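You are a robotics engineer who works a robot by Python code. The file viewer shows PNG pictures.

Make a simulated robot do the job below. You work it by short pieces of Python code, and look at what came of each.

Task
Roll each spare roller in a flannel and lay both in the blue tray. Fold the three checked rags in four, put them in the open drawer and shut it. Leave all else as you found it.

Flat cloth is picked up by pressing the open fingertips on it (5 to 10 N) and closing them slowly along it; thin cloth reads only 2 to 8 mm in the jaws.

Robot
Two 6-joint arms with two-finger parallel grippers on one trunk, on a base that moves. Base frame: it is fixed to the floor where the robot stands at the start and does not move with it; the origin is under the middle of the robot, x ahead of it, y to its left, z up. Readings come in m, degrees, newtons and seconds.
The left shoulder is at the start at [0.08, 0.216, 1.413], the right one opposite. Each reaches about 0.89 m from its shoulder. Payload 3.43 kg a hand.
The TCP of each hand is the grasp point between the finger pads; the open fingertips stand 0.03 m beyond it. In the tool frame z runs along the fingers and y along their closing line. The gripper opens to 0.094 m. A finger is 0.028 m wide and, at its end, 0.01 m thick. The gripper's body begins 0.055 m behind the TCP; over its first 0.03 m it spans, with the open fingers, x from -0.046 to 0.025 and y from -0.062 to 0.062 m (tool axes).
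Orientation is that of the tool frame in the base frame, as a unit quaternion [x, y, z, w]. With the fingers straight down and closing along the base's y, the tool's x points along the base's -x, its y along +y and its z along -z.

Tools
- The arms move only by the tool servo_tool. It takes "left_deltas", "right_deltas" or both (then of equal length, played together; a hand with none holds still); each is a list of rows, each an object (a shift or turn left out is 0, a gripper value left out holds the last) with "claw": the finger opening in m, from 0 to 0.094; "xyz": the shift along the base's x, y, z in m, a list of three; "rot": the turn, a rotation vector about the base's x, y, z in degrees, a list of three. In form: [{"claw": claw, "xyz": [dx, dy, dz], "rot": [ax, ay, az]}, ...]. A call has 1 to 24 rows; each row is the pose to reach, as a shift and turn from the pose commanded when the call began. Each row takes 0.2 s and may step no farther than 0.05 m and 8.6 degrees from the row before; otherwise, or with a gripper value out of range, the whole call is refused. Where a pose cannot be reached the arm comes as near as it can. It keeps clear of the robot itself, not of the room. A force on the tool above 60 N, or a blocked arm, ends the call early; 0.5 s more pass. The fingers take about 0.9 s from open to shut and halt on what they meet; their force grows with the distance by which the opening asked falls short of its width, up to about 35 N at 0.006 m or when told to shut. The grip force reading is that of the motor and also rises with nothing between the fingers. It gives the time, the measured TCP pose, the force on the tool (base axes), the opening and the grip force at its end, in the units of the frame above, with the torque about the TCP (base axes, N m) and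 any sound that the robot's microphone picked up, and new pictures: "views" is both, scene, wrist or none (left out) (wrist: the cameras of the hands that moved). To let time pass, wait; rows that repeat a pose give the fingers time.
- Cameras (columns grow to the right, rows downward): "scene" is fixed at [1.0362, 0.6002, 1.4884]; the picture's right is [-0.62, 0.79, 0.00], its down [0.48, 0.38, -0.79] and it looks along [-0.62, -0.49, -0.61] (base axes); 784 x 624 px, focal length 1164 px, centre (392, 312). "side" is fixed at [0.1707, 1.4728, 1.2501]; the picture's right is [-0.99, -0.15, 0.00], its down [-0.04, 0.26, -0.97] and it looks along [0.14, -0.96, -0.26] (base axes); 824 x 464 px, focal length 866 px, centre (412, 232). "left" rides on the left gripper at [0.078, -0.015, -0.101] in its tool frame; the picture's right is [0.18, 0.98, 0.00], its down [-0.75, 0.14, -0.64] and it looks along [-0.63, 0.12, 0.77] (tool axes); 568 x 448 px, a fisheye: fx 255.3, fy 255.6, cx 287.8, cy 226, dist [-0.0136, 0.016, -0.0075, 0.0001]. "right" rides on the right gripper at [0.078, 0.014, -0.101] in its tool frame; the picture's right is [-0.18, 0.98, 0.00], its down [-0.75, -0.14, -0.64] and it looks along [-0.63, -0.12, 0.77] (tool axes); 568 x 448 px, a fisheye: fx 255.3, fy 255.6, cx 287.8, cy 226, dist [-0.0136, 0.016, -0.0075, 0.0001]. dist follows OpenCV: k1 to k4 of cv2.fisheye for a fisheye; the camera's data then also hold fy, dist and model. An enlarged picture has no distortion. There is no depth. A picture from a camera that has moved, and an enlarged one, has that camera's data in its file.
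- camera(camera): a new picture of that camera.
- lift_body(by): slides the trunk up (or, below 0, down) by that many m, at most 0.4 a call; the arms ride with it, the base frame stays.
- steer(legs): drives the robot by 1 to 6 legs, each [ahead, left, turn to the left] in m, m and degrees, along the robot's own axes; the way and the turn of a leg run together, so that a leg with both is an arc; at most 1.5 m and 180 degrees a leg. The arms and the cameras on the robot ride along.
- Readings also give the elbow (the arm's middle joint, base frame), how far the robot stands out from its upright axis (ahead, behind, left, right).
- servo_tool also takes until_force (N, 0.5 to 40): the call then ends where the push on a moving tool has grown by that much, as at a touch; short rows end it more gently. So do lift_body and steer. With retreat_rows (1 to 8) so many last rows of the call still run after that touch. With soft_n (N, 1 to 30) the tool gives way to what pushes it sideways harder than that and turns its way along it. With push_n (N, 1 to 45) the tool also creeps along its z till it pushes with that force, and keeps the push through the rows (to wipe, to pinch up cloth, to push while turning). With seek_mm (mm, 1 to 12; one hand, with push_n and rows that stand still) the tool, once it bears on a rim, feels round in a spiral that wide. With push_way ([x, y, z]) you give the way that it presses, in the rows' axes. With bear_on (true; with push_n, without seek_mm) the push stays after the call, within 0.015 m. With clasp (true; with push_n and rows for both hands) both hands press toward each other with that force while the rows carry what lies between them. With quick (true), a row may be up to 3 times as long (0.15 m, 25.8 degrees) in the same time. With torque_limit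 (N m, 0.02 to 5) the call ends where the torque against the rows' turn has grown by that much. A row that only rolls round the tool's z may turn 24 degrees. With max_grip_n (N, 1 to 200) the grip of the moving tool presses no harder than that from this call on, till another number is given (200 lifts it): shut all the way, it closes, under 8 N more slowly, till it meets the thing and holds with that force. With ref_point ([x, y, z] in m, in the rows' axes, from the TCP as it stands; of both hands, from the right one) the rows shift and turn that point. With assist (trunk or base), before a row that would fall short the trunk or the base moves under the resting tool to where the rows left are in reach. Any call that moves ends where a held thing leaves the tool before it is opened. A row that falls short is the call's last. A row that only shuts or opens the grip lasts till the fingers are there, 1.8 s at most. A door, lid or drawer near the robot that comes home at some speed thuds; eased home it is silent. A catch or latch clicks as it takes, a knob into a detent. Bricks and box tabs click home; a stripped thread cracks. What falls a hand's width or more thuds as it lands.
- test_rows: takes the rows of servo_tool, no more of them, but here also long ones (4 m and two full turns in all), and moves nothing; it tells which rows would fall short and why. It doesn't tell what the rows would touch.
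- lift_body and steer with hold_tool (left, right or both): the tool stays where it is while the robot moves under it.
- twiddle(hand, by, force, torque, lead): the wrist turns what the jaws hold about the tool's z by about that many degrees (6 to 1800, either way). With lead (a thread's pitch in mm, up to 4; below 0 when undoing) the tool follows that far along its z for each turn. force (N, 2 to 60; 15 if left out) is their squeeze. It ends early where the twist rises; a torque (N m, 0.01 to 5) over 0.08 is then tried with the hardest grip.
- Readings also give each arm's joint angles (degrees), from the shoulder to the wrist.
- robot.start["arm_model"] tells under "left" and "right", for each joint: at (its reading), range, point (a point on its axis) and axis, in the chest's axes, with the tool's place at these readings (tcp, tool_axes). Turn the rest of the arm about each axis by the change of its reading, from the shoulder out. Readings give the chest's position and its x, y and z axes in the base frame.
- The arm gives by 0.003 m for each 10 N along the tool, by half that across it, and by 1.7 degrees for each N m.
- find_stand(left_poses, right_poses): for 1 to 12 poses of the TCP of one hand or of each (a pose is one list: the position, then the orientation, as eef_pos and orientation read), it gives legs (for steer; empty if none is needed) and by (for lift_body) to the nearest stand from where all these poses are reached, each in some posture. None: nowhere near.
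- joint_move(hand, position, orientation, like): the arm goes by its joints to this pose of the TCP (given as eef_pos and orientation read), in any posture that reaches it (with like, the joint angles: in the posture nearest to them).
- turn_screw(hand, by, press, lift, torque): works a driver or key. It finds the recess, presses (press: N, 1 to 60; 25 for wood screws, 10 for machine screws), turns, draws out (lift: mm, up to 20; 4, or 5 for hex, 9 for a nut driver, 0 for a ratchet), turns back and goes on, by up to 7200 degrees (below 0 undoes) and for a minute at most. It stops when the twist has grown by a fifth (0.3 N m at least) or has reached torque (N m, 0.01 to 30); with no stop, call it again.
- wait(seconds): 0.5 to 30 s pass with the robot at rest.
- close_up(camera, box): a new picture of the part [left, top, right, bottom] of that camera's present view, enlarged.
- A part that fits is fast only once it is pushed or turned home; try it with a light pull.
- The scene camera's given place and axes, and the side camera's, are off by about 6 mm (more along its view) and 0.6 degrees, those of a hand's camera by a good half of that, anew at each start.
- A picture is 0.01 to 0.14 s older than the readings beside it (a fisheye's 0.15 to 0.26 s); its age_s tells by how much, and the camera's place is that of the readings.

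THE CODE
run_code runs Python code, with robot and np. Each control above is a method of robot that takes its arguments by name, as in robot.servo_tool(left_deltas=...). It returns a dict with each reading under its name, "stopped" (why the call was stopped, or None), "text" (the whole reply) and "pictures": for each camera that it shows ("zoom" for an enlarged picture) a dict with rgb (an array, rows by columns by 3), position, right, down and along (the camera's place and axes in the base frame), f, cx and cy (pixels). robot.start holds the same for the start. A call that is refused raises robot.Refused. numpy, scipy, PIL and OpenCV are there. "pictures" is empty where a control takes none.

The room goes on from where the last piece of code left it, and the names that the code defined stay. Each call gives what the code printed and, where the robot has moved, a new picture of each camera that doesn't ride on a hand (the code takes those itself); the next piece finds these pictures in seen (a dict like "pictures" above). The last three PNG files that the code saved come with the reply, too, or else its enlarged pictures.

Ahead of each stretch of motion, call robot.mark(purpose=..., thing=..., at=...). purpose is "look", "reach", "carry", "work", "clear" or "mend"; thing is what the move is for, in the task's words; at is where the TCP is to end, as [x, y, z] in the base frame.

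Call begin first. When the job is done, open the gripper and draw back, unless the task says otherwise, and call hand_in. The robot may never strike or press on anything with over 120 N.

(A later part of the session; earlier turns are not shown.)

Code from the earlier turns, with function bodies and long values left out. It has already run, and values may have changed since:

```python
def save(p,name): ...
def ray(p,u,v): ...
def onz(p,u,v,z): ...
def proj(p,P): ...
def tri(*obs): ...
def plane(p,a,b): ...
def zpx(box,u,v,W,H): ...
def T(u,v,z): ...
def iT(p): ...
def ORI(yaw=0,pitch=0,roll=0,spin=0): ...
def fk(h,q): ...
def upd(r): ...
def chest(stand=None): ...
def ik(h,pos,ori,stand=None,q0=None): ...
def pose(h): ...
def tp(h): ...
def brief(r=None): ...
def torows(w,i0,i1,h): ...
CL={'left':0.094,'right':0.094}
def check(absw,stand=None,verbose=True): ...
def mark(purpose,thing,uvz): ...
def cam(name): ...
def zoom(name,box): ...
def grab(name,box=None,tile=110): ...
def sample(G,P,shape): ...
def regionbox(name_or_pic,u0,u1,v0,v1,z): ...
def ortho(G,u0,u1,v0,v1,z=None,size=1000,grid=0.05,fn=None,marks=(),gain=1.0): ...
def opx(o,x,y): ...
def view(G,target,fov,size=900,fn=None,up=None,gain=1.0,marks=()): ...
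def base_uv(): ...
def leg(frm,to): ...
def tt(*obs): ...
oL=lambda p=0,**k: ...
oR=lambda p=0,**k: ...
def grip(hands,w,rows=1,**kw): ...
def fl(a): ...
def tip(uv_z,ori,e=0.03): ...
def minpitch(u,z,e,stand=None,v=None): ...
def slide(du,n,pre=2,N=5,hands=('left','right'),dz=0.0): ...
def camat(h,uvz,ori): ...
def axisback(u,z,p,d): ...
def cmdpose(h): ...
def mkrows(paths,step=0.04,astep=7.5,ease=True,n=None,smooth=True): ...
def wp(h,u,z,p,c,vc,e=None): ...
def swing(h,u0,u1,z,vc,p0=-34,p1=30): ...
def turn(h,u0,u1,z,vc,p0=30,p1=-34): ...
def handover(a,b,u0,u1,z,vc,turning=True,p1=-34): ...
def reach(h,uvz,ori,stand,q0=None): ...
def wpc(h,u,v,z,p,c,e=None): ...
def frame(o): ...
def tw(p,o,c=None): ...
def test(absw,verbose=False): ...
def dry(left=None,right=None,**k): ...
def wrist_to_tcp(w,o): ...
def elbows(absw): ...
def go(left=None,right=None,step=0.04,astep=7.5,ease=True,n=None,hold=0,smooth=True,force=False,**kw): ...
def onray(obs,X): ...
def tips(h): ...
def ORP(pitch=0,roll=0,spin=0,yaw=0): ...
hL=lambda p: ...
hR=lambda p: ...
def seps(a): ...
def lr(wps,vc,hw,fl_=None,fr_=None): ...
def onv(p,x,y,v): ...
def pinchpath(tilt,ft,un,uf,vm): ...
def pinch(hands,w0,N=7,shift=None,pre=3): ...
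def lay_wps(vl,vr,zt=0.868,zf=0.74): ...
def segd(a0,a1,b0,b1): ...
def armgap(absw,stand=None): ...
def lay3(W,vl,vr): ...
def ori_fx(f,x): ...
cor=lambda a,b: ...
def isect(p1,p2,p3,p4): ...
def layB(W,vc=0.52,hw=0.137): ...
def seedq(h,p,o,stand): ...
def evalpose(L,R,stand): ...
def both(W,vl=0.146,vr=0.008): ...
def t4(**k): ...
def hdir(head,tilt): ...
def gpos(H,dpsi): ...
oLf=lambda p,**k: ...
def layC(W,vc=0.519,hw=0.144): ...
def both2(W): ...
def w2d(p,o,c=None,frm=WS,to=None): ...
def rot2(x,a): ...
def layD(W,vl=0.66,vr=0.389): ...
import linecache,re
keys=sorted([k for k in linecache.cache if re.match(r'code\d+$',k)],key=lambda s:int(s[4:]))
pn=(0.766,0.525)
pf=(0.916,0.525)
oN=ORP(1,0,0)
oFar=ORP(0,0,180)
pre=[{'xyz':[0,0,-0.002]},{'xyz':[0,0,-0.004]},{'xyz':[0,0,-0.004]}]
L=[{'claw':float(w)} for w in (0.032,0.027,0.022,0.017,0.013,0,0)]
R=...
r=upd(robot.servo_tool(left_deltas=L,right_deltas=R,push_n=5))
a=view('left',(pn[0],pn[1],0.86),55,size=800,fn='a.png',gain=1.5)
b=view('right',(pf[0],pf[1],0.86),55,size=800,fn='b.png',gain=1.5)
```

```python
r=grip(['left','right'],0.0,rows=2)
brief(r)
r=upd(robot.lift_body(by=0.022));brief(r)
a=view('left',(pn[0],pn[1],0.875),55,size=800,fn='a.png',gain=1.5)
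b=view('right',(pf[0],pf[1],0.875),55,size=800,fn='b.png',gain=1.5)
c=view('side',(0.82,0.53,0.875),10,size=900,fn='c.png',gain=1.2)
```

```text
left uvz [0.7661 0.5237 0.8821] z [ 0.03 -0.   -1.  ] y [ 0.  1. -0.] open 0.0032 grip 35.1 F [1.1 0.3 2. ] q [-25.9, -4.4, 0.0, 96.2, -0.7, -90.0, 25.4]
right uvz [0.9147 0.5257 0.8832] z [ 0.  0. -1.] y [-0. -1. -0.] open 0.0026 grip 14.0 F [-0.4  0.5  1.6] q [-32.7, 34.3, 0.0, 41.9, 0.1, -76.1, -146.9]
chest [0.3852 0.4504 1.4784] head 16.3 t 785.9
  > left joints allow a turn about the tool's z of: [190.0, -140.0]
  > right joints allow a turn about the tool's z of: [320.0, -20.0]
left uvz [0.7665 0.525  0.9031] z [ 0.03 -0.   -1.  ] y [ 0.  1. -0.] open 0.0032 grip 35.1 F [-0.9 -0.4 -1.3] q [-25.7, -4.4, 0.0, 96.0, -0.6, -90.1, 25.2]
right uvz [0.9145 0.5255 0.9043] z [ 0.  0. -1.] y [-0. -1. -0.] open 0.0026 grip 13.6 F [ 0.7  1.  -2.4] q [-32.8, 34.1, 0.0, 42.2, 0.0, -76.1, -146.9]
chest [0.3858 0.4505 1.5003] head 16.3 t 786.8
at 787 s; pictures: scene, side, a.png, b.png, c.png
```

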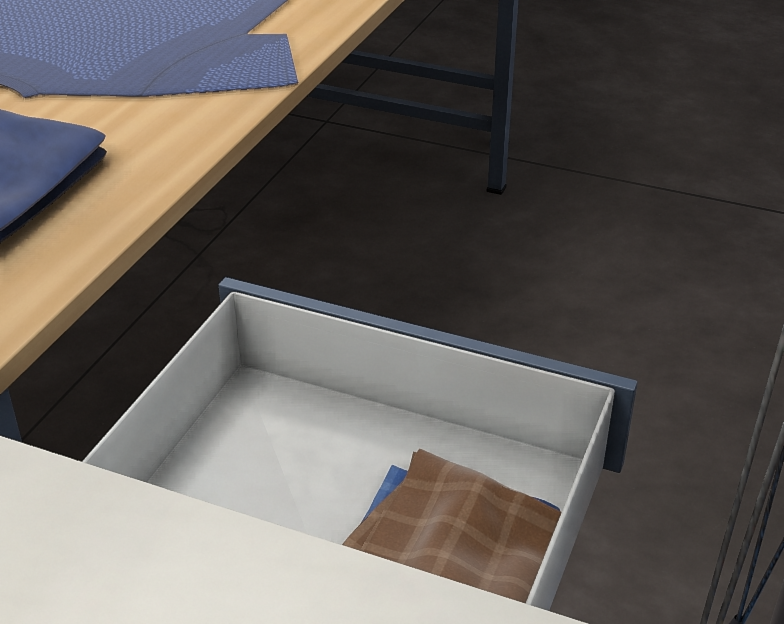

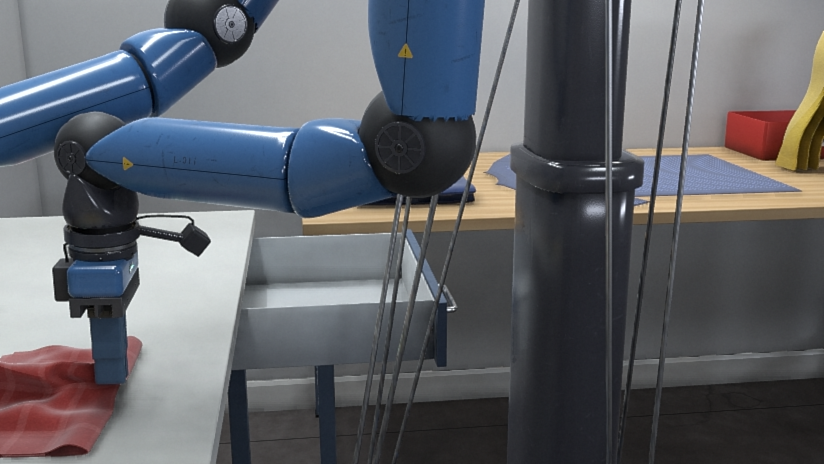

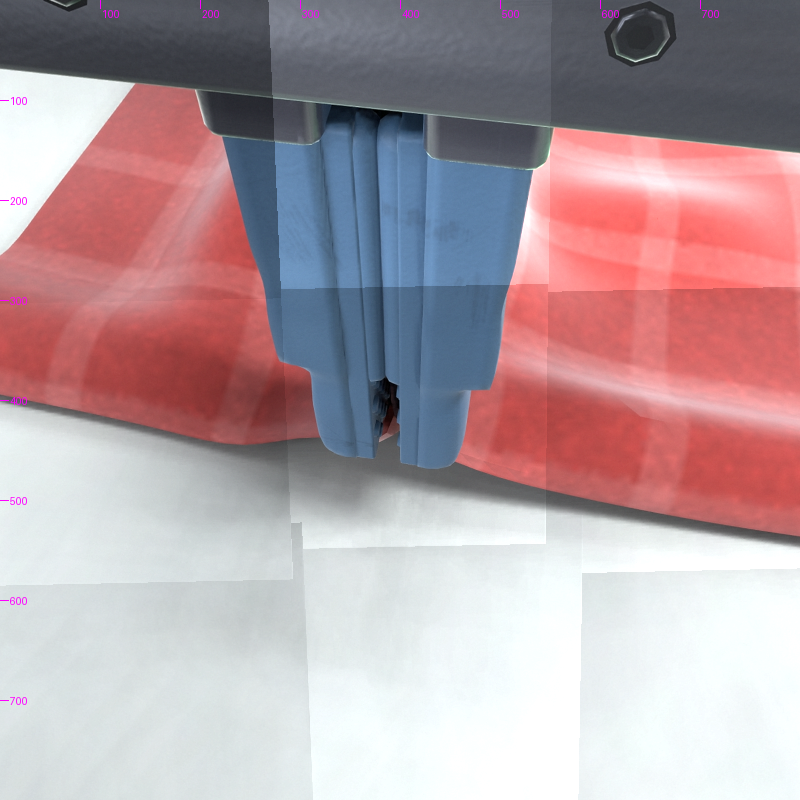

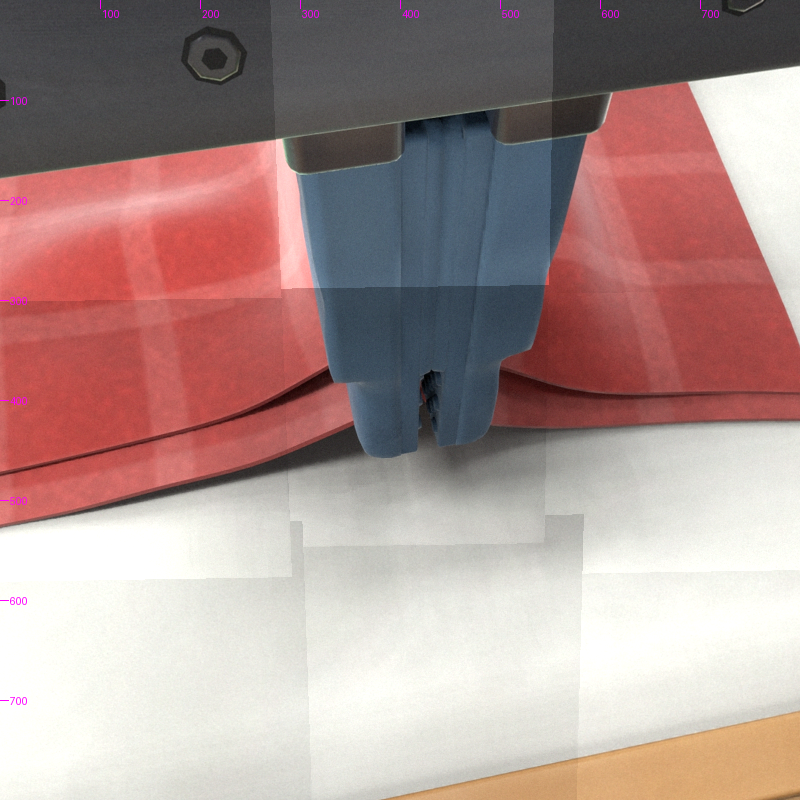

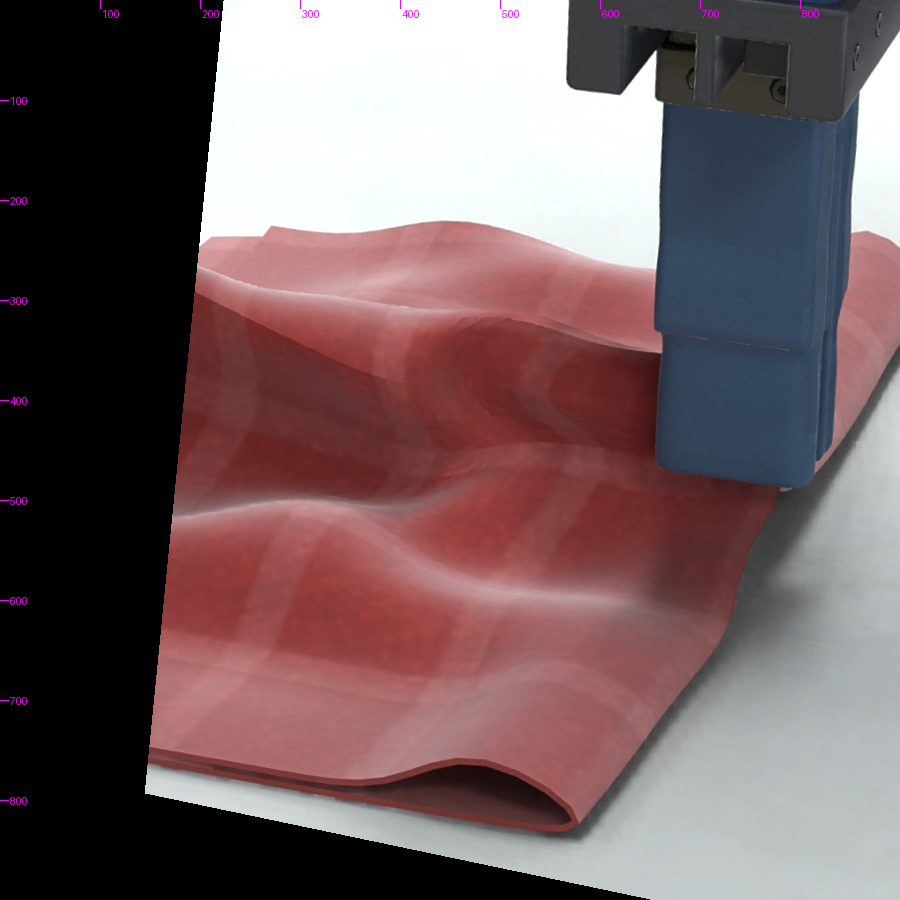

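```python
mark('mend','red checked rag',(0.84,0.525,1.045))
r=go(left=[tw((0.767,0.525,0.93),ORP(5,0,0)),tw((0.767,0.525,1.015),ORP(10,0,0))],right=[tw((0.914,0.525,0.93),ORP(1,0,180)),tw((0.914,0.525,1.015),ORP(3,0,180))],step=0.03)
brief(r)
a=view('left',(0.78,0.525,0.93),75,size=800,fn='a.png',gain=1.4)
b=view('right',(0.89,0.525,0.93),75,size=800,fn='b.png',gain=1.4)
c=view('side',(0.80,0.525,0.94),16,size=900,fn='c.png',gain=1.5)
```

```text
left uvz [0.7613 0.5243 1.0453] z [ 0.17  0.   -0.98] y [-0.  1.  0.] open 0.0032 grip 35.2 F [-1.1  0.9 -2.1] q [-28.9, -6.3, 0.0, 123.3, -5.1, -108.3, 26.8]
right uvz [0.9128 0.5245 1.0444] z [ 0.05 -0.   -1.  ] y [-0. -1.  0.] open 0.0026 grip 13.8 F [ 0.4  1.  -1.9] q [-33.4, 29.0, 0.0, 76.3, -1.6, -103.2, -146.6]
chest [0.3861 0.4505 1.5003] head 16.3 t 788.5
  > left joints allow a turn about the tool's z of: [190.0, -50.0]
  > right joints allow a turn about the tool's z of: [310.0, -20.0]
at 793 s; pictures: scene, side, a.png, b.png, c.png
```

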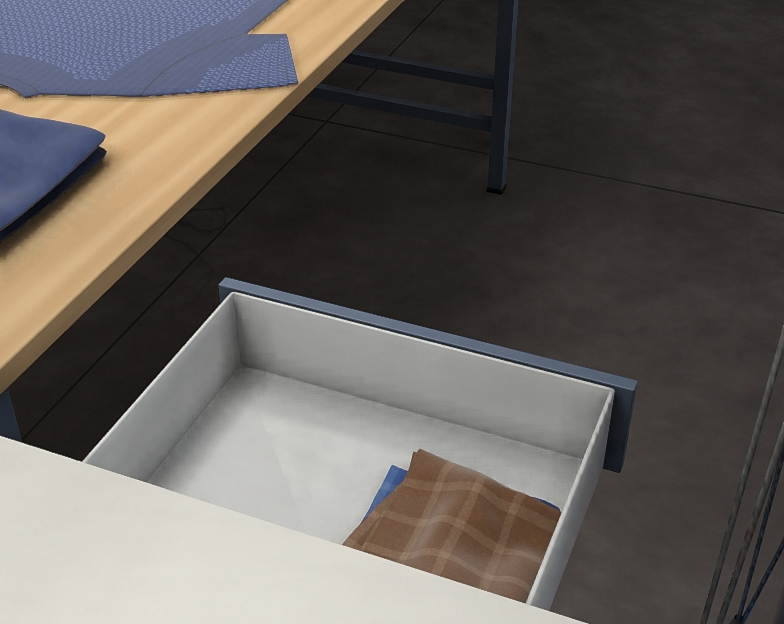

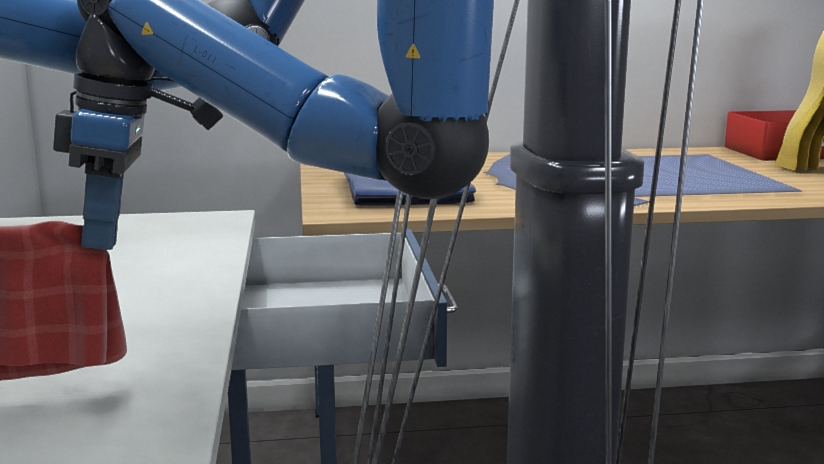

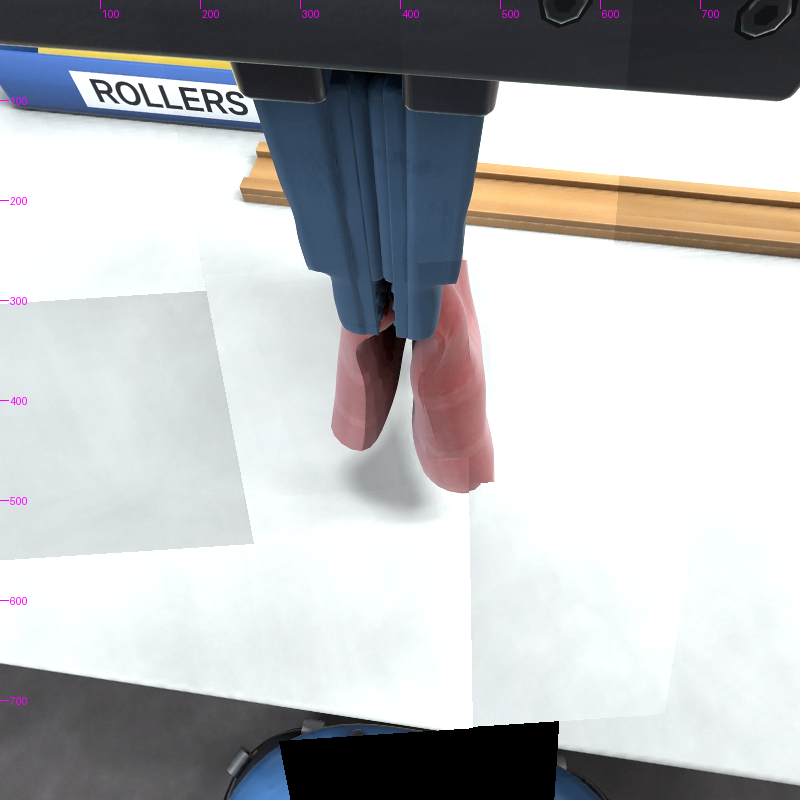

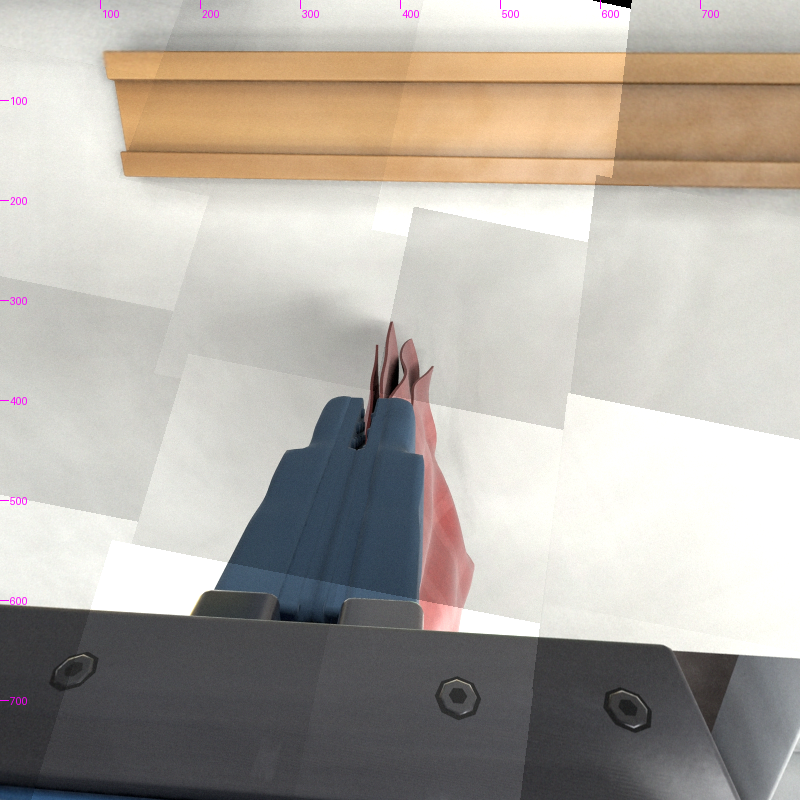

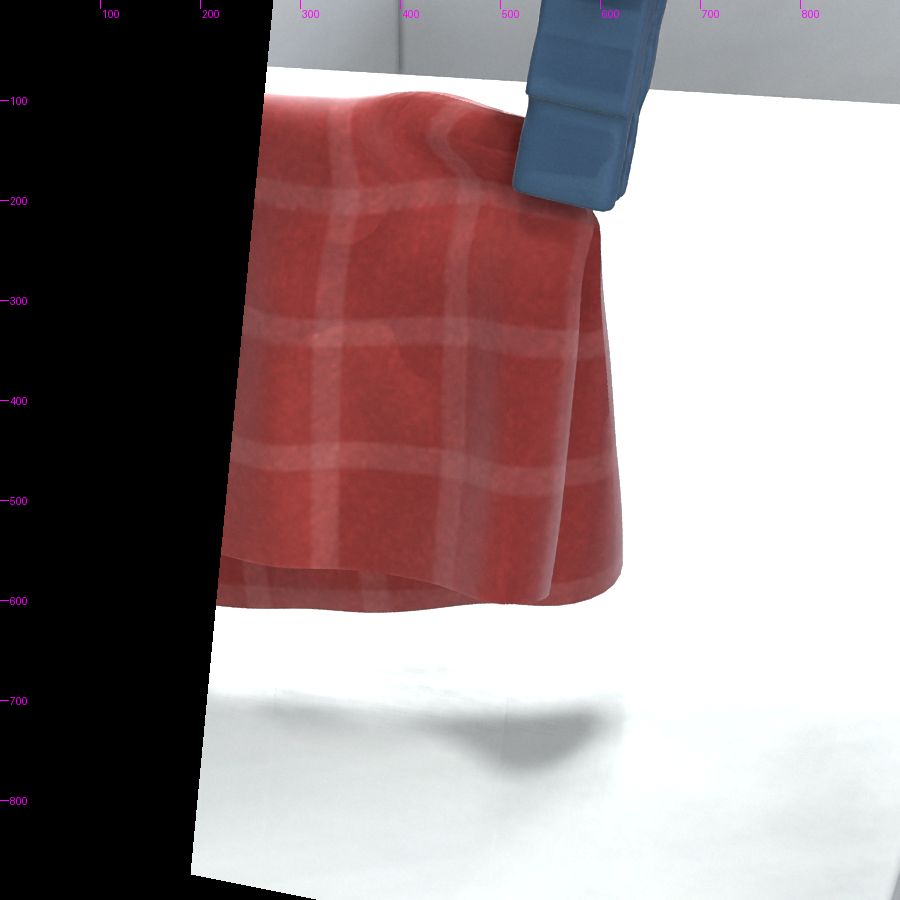

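```python
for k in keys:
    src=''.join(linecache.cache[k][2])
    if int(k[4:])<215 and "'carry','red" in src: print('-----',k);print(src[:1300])
for stand in ((0.39,0.452,1.39,-65),(0.39,0.452,1.37,-65),(0.39,0.452,1.37,-70),(0.39,0.452,1.37,-60)):
    print(stand)
    for u,z,rl in ((0.61,0.88,-10),(0.57,0.835,-8),(0.52,0.785,-8),(0.49,0.755,-8),(0.45,0.755,-8)):
        print('  ',u,z,evalpose(tw((u,-0.029,z),ORI(pitch=0,roll=rl,spin=-90),0),tw((u,-0.175,z),ORI(roll=-3,spin=90),0),stand))
```

```text
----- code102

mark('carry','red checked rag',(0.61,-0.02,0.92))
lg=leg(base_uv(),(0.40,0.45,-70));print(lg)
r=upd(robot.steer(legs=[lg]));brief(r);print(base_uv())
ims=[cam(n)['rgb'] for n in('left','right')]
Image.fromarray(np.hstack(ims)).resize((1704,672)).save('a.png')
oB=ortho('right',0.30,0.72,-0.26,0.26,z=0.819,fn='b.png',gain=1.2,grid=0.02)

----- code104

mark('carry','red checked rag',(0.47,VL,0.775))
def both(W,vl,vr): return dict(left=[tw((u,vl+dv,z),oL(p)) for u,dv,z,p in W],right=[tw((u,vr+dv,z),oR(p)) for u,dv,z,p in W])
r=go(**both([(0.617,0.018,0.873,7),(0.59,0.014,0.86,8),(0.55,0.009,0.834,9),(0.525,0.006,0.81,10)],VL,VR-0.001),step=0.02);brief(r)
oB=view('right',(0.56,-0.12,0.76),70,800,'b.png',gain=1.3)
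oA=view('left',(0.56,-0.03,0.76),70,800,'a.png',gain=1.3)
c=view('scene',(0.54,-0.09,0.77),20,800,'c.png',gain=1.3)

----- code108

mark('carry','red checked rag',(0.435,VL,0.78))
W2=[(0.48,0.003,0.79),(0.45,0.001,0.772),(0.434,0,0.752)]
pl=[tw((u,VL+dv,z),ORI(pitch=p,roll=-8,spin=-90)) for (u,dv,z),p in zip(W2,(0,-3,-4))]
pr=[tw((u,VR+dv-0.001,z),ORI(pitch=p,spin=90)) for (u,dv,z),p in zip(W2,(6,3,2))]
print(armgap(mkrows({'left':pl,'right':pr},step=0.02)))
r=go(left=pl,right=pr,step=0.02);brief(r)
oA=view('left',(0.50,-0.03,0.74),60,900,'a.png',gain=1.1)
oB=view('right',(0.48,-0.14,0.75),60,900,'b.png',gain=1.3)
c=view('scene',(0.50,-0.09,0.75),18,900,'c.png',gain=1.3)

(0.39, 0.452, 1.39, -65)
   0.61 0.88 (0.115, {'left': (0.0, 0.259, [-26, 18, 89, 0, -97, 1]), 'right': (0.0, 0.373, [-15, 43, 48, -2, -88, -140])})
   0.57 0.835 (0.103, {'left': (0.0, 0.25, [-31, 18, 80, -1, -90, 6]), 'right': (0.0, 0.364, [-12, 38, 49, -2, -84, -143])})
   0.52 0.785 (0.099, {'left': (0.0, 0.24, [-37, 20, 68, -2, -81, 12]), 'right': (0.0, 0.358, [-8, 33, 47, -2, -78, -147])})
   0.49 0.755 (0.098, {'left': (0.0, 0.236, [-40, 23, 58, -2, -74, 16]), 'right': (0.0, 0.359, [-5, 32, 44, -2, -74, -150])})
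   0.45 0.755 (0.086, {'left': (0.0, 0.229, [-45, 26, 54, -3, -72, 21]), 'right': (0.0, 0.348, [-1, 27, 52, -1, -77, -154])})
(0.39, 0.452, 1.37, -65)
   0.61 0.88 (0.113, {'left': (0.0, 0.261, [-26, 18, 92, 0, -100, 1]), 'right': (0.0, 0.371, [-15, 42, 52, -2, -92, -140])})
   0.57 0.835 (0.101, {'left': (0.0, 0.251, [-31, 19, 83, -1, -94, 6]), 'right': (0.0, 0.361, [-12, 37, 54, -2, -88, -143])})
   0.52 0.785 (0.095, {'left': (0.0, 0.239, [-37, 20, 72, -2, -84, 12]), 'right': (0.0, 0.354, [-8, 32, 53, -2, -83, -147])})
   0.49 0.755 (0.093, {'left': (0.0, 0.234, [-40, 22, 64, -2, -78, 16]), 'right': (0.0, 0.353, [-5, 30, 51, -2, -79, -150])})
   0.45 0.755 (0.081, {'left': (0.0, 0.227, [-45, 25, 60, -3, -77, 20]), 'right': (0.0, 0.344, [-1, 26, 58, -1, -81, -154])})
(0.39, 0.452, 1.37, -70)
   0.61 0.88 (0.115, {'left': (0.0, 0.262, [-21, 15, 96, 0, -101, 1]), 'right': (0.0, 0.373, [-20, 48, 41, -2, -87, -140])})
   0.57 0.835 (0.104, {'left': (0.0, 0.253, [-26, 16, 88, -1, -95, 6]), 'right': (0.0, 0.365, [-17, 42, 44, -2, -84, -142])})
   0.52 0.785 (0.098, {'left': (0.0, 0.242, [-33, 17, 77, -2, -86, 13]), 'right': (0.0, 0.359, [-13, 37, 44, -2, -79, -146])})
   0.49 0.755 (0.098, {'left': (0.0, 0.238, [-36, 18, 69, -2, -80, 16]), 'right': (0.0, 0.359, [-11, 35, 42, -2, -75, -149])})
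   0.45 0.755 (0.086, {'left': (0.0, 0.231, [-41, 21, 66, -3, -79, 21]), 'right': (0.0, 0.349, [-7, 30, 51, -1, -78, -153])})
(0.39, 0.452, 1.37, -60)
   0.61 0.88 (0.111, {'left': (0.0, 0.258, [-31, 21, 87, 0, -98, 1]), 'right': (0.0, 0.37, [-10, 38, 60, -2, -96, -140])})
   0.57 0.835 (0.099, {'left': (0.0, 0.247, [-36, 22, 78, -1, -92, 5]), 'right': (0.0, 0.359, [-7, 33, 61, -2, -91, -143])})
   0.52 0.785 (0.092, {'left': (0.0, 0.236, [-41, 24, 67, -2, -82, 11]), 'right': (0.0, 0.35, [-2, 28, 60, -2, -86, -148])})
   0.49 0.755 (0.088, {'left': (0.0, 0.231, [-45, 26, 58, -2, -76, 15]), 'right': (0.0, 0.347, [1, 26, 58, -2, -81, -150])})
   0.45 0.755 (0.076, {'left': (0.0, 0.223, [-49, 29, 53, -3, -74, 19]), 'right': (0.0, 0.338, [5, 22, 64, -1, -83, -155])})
at 793 s; pictures: none, as the robot has not moved
```

```python
mark('mend','red checked rag',(0.605,-0.10,0.93))
lg=leg(base_uv(),(0.39,0.455,-67));print(lg)
r=upd(robot.steer(legs=[lg]));print(base_uv(),r['stopped'],tips('left'),tips('right'))
WL=[tw((0.603,-0.026,1.0),ORI(pitch=3,roll=-12,spin=-90))];WR=[tw((0.603,-0.172,1.0),ORI(pitch=6,roll=-6,spin=90))]
A=mkrows(dict(left=WL,right=WR),0.03);print(test(A)['text'],armgap(A));check(A)
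r=go(left=WL,right=WR,step=0.028)
r=upd(robot.lift_body(by=-0.108));brief(r)
a=view('left',(0.60,-0.04,0.81),75,size=800,fn='a.png',gain=1.3)
b=view('right',(0.60,-0.16,0.81),75,size=800,fn='b.png',gain=1.3)
c=view('scene',(0.57,-0.09,0.82),16,size=900,fn='c.png',gain=1.3)
```

```text
[0.003703579397994467, 0.007629179068805535, -67.1]
[  0.3953   0.4554 -65.9   ] None [0.616  0.1364 1.0152] [0.6758 0.0022 1.0143]
every row is in reach [0.094, 0.095, 0.097, 0.098, 0.101, 0.105, 0.108, 0.113, 0.115]
left rows 8 maxerr 0.0 bad [] qmin [ -28.8   -6.2    0.    92.7   -5.2 -108.     3.5] qmax [-28.3  16.1   0.  123.1  -3.9 -97.   26.7] maxdq 4.9
right rows 8 maxerr 0.0 bad [] qmin [ -33.5   28.7    0.    61.4   -1.7 -102.8 -146.6] qmax [ -14.2   35.9    0.    76.7    1.   -88.9 -141.8] maxdq 3.4
left uvz [ 0.6009 -0.0198  0.9226] z [ 0.05 -0.21 -0.98] y [1.   0.02 0.05] open 0.0032 grip 35.2 F [ 0.5 -0.3 -0.9] q [-28.3, 16.1, 0.0, 92.9, -3.9, -97.2, 3.6]
right uvz [ 0.5994 -0.1691  0.9227] z [ 0.1  -0.11 -0.99] y [-0.99 -0.01 -0.1 ] open 0.0026 grip 13.5 F [-0.1 -0.7 -0.6] q [-14.3, 35.9, 0.0, 61.5, 0.7, -89.0, -141.8]
chest [0.3921 0.4543 1.3927] head -49.7 t 801.1
at 802 s; pictures: scene, side, a.png, b.png, c.png
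```

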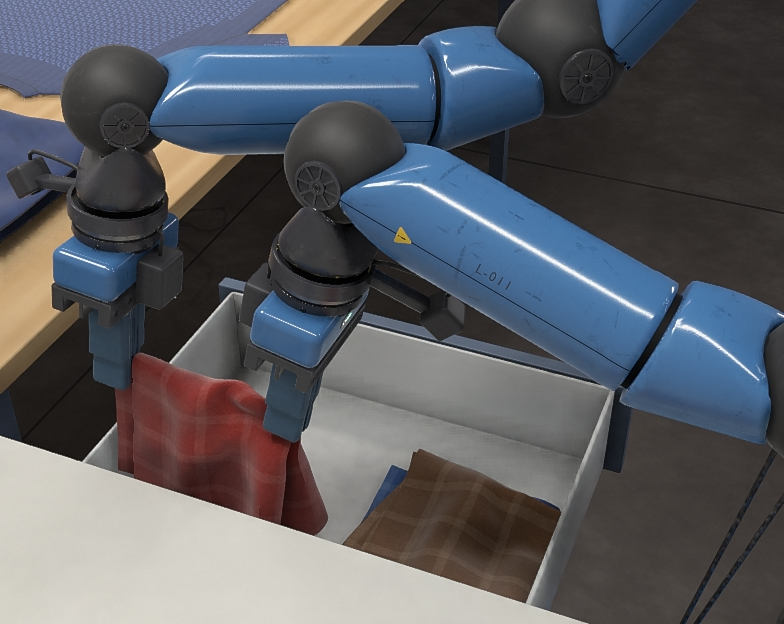

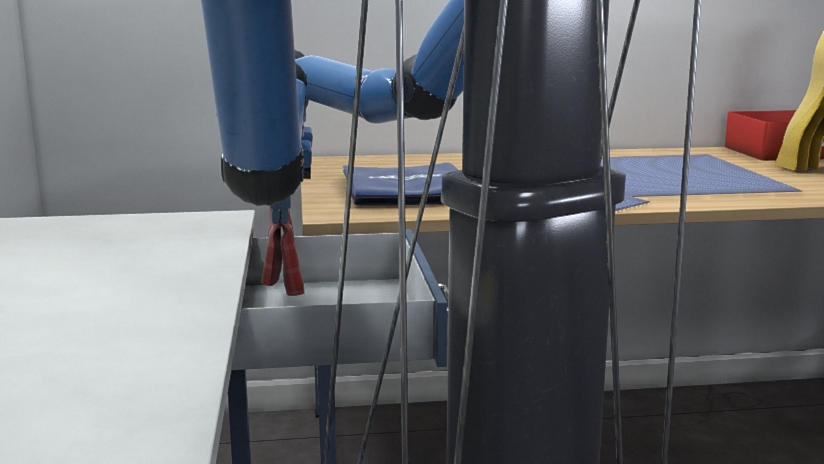

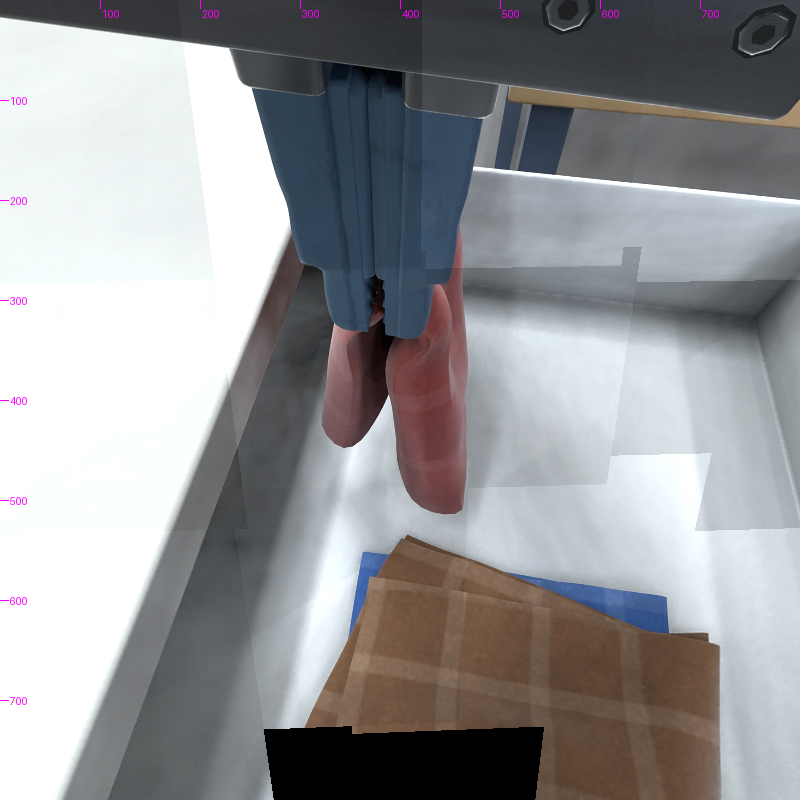

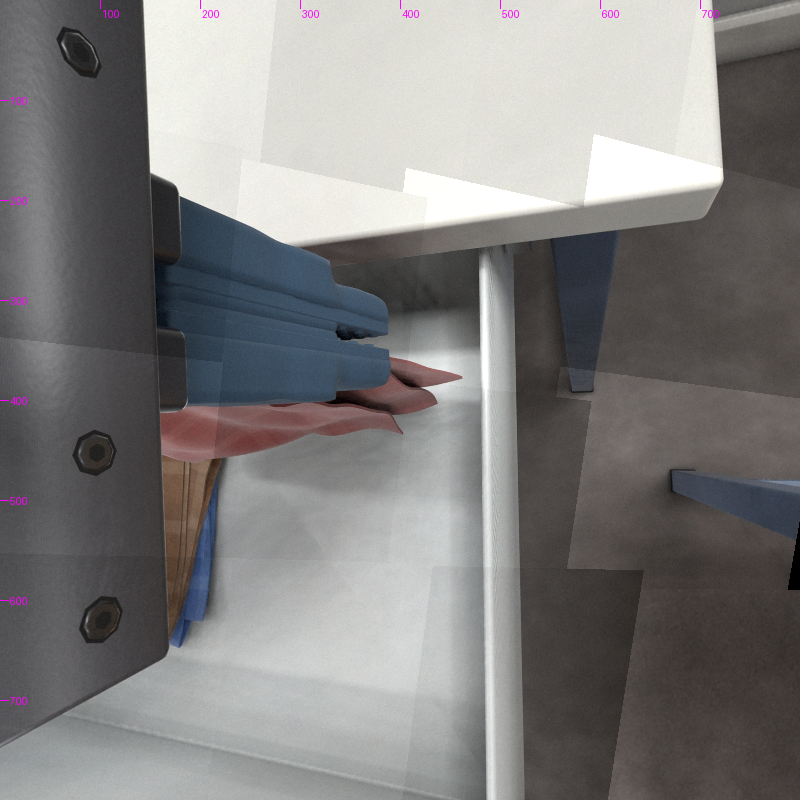

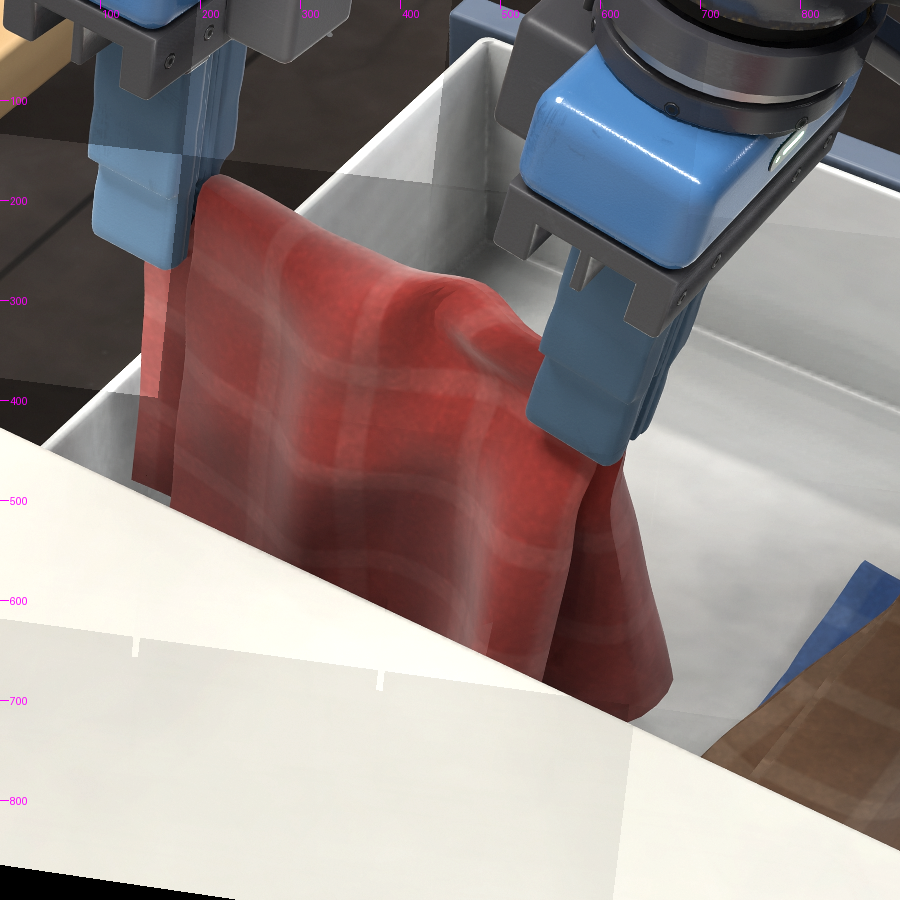

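```python
s=view('side',(0.60,-0.05,0.81),7,size=800,fn='c.png',gain=1.6)
b2=view('right',(0.60,-0.175,0.77),28,size=800,fn='b.png',gain=1.4)
print(tips('left'),tips('right'))
print('lower spine',tt((a,440,512),(c,650,712)))
```

```text
[ 0.6025 -0.0261  0.8933] [ 0.6025 -0.1724  0.893 ]
lower spine (array([ 0.5753, -0.0137,  0.7521]), array([0.0001, 0.0001]))
at 802 s; pictures: c.png, b.png
```

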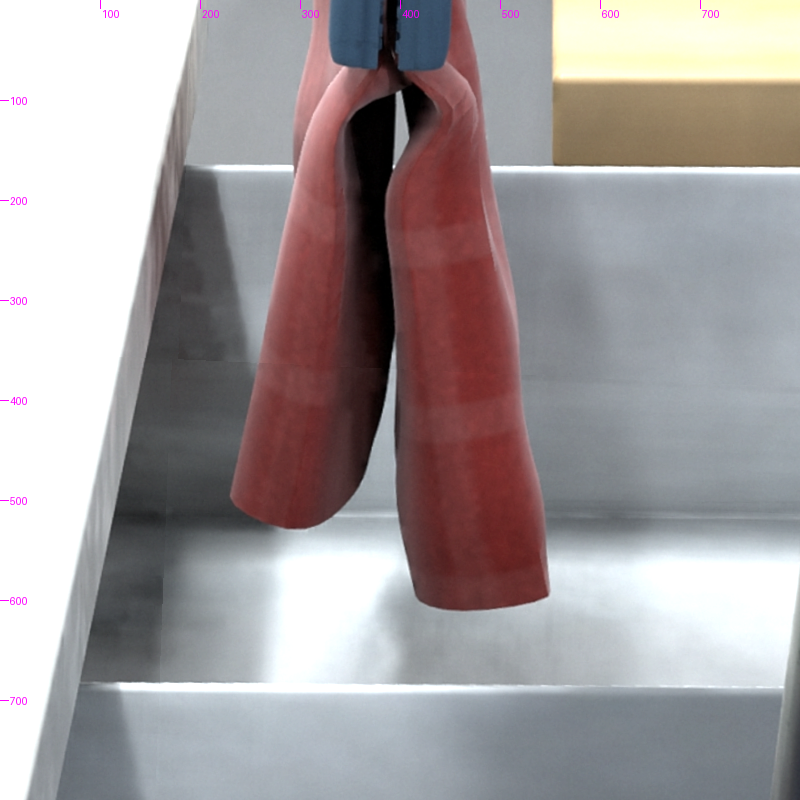

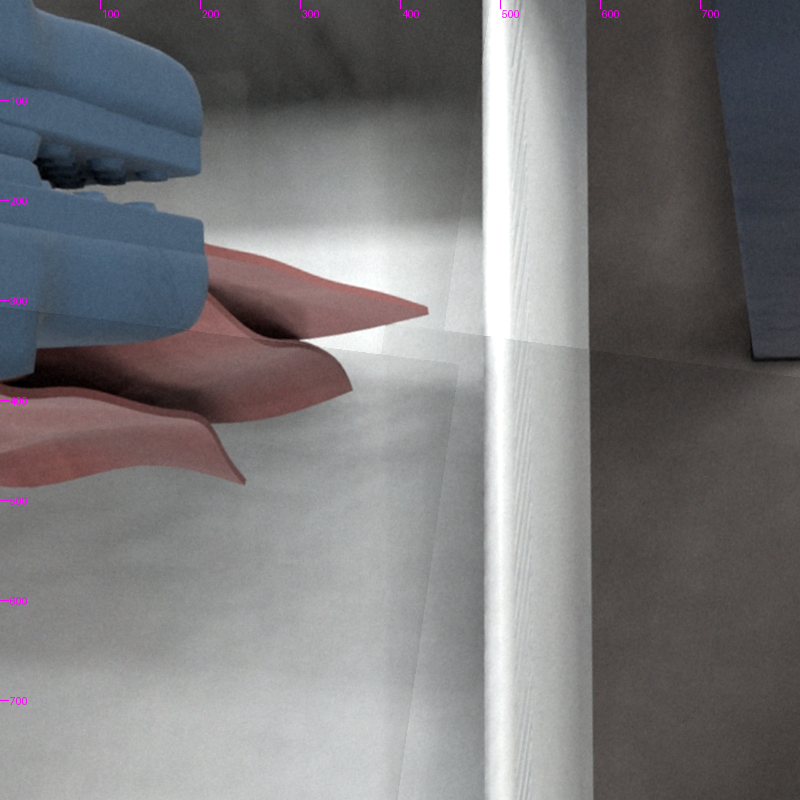

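```python
WLs=[(0.618,0.881,-11,8),(0.619,0.869,-10,9),(0.595,0.865,-9,8),(0.566,0.851,-8,6),(0.532,0.824,-8,3),(0.501,0.791,-8,0),(0.486,0.764,-8,-2)]
WRs=[(0.624,0.881,-5,10),(0.625,0.868,-4,12),(0.596,0.863,-4,10),(0.564,0.847,-3,7),(0.529,0.82,-3,3),(0.497,0.789,-3,0),(0.480,0.762,-3,-2)]
WL=[tw((u,-0.026,z),ORI(pitch=p,roll=rl,spin=-90)) for u,z,rl,p in WLs];WR=[tw((u,-0.172,z),ORI(pitch=p,roll=rl,spin=90)) for u,z,rl,p in WRs]
A=mkrows({'left':WL,'right':WR},0.02,7.5);print(test(A)['text']);print(armgap(A))
mark('mend','red checked rag',(0.483,-0.10,0.793))
r=go(left=WL[:4],right=WR[:4],step=0.018);brief(r)
s=view('side',(0.58,-0.05,0.79),8,size=800,fn='c.png',gain=1.6)
b=view('right',(0.58,-0.16,0.77),55,size=800,fn='b.png',gain=1.4)
a=view('left',(0.58,-0.03,0.78),60,size=800,fn='a.png',gain=1.3)
```

```text
every row is in reach
[0.115, 0.112, 0.109, 0.108, 0.103, 0.1, 0.098, 0.095, 0.093, 0.093, 0.094, 0.098, 0.1]
left uvz [ 0.5627 -0.0216  0.8795] z [ 0.11 -0.14 -0.98] y [0.99 0.01 0.11] open 0.0032 grip 34.9 F [ 2.  -0.  -0.7] q [-34.2, 18.6, 0.0, 81.7, -7.6, -93.3, 9.4]
right uvz [ 0.5601 -0.1699  0.8761] z [ 0.12 -0.04 -0.99] y [-0.99 -0.01 -0.12] open 0.0026 grip 13.6 F [ 2.2 -0.7 -0.9] q [-9.8, 33.1, 0.0, 58.1, 4.4, -85.2, -146.3]
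chest [0.392  0.4541 1.3927] head -49.7 t 803.8
  > left joints allow a turn about the tool's z of: [180.0, -160.0]
  > right joints allow a turn about the tool's z of: [310.0, -20.0]
at 804 s; pictures: scene, side, c.png, b.png, a.png
```

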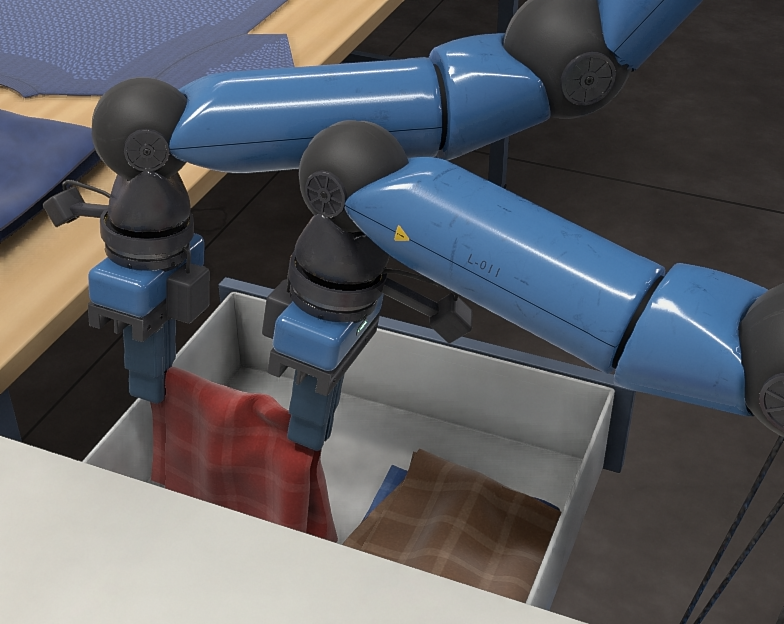

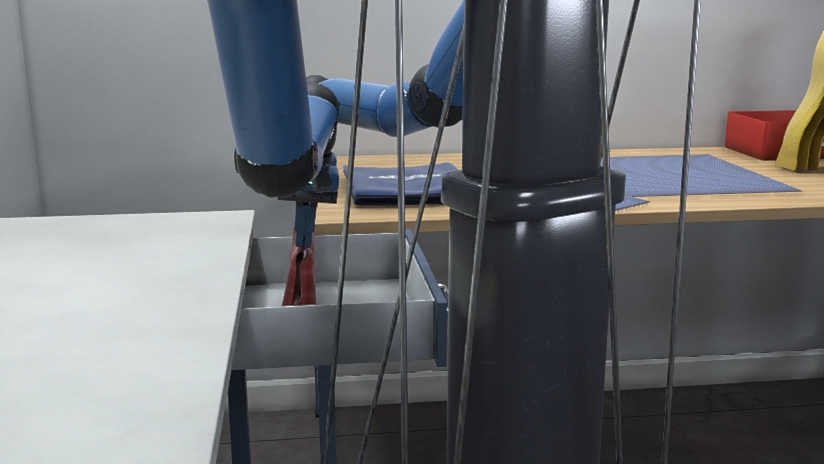

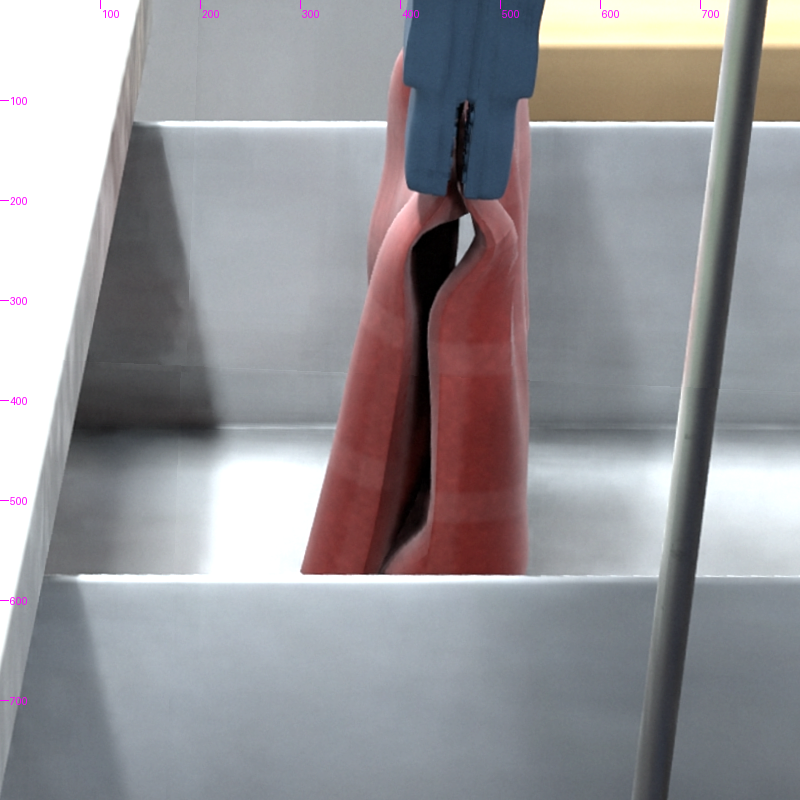

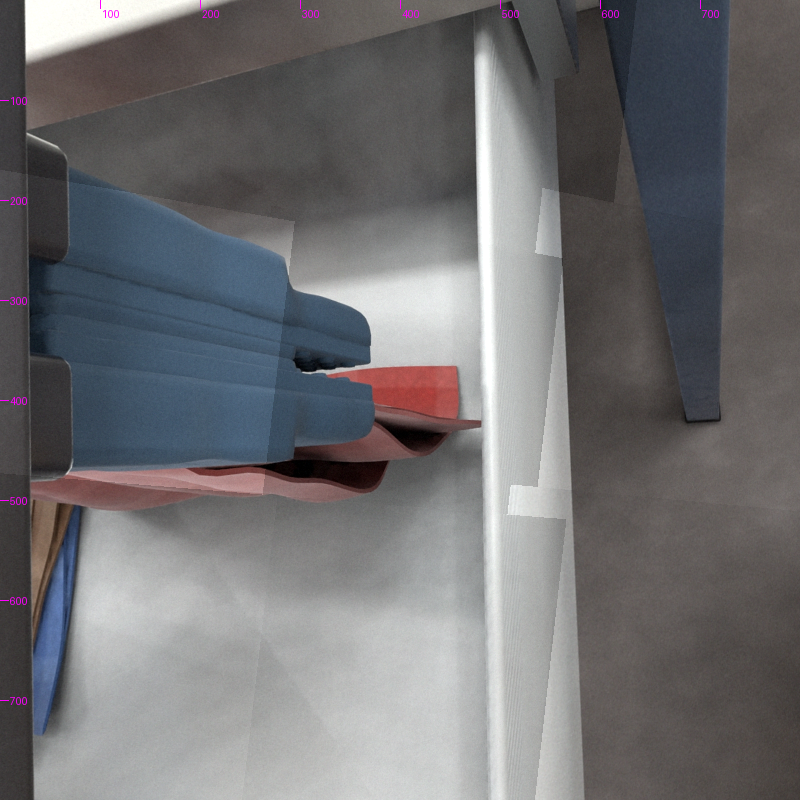

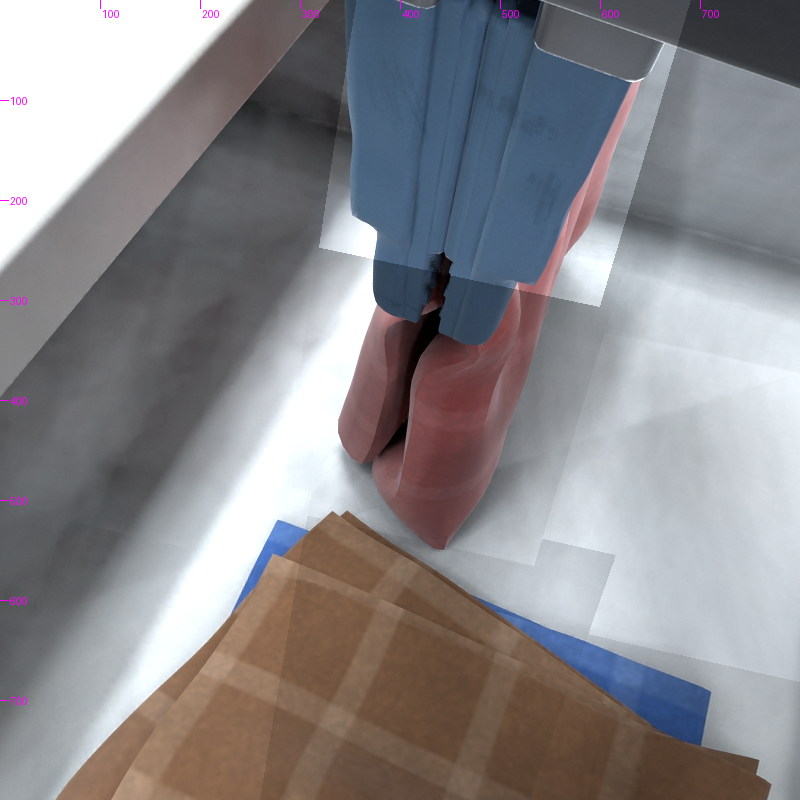

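```python
print(iT(onz(b,456,367,0.729)),iT(onz(a,375,465,0.735)),iT(onz(a,362,462,0.732)))
WLs=[(0.538,0.823,-8,3),(0.505,0.795,-9,1),(0.477,0.771,-10,-1),(0.465,0.762,-10,-2)]
WRs=[(0.536,0.821,-3,3),(0.503,0.793,-3,1),(0.474,0.769,-2,-1),(0.462,0.76,-2,-2)]
WL=[tw((u,-0.026,z),ORI(pitch=p,roll=rl,spin=-90)) for u,z,rl,p in WLs];WR=[tw((u,-0.1715,z),ORI(pitch=p,roll=rl,spin=90)) for u,z,rl,p in WRs]
A=mkrows({'left':WL,'right':WR},0.02,7.5);print(test(A)['text']);print(armgap(A))
mark('mend','red checked rag',(0.464,-0.10,0.791))
r=go(left=WL,right=WR,step=0.018);brief(r)
c=view('scene',(0.51,-0.09,0.76),15,size=900,fn='c.png',gain=1.3)
b=view('right',(0.52,-0.15,0.745),70,size=900,fn='b.png',gain=1.4)
a=view('left',(0.52,-0.03,0.745),70,size=800,fn='a.png',gain=1.3)
```

```text
[ 0.5992 -0.1645  0.729 ] [ 0.5879 -0.0251  0.735 ] [ 0.5935 -0.0256  0.732 ]
every row is in reach
[0.099, 0.098, 0.096, 0.094, 0.095, 0.096, 0.098, 0.1, 0.1]
left uvz [ 0.4655 -0.0211  0.7917] z [-0.04 -0.17 -0.98] y [ 1.   -0.   -0.04] open 0.0032 grip 35.1 F [ 1.4 -0.5  0.1] q [-42.2, 21.8, 0.0, 61.0, -0.7, -72.8, 18.0]
right uvz [ 0.463  -0.1706  0.7899] z [-0.03 -0.04 -1.  ] y [-1.    0.01  0.03] open 0.0026 grip 13.4 F [-0.7 -1.2 -1.2] q [-3.7, 29.7, 0.0, 48.5, -2.7, -76.9, -151.3]
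chest [0.3921 0.4542 1.3927] head -49.7 t 806.3
  > left joints allow a turn about the tool's z of: [190.0, -150.0]
  > right joints allow a turn about the tool's z of: [320.0, -20.0]
at 806 s; pictures: scene, side, c.png, b.png, a.png
```

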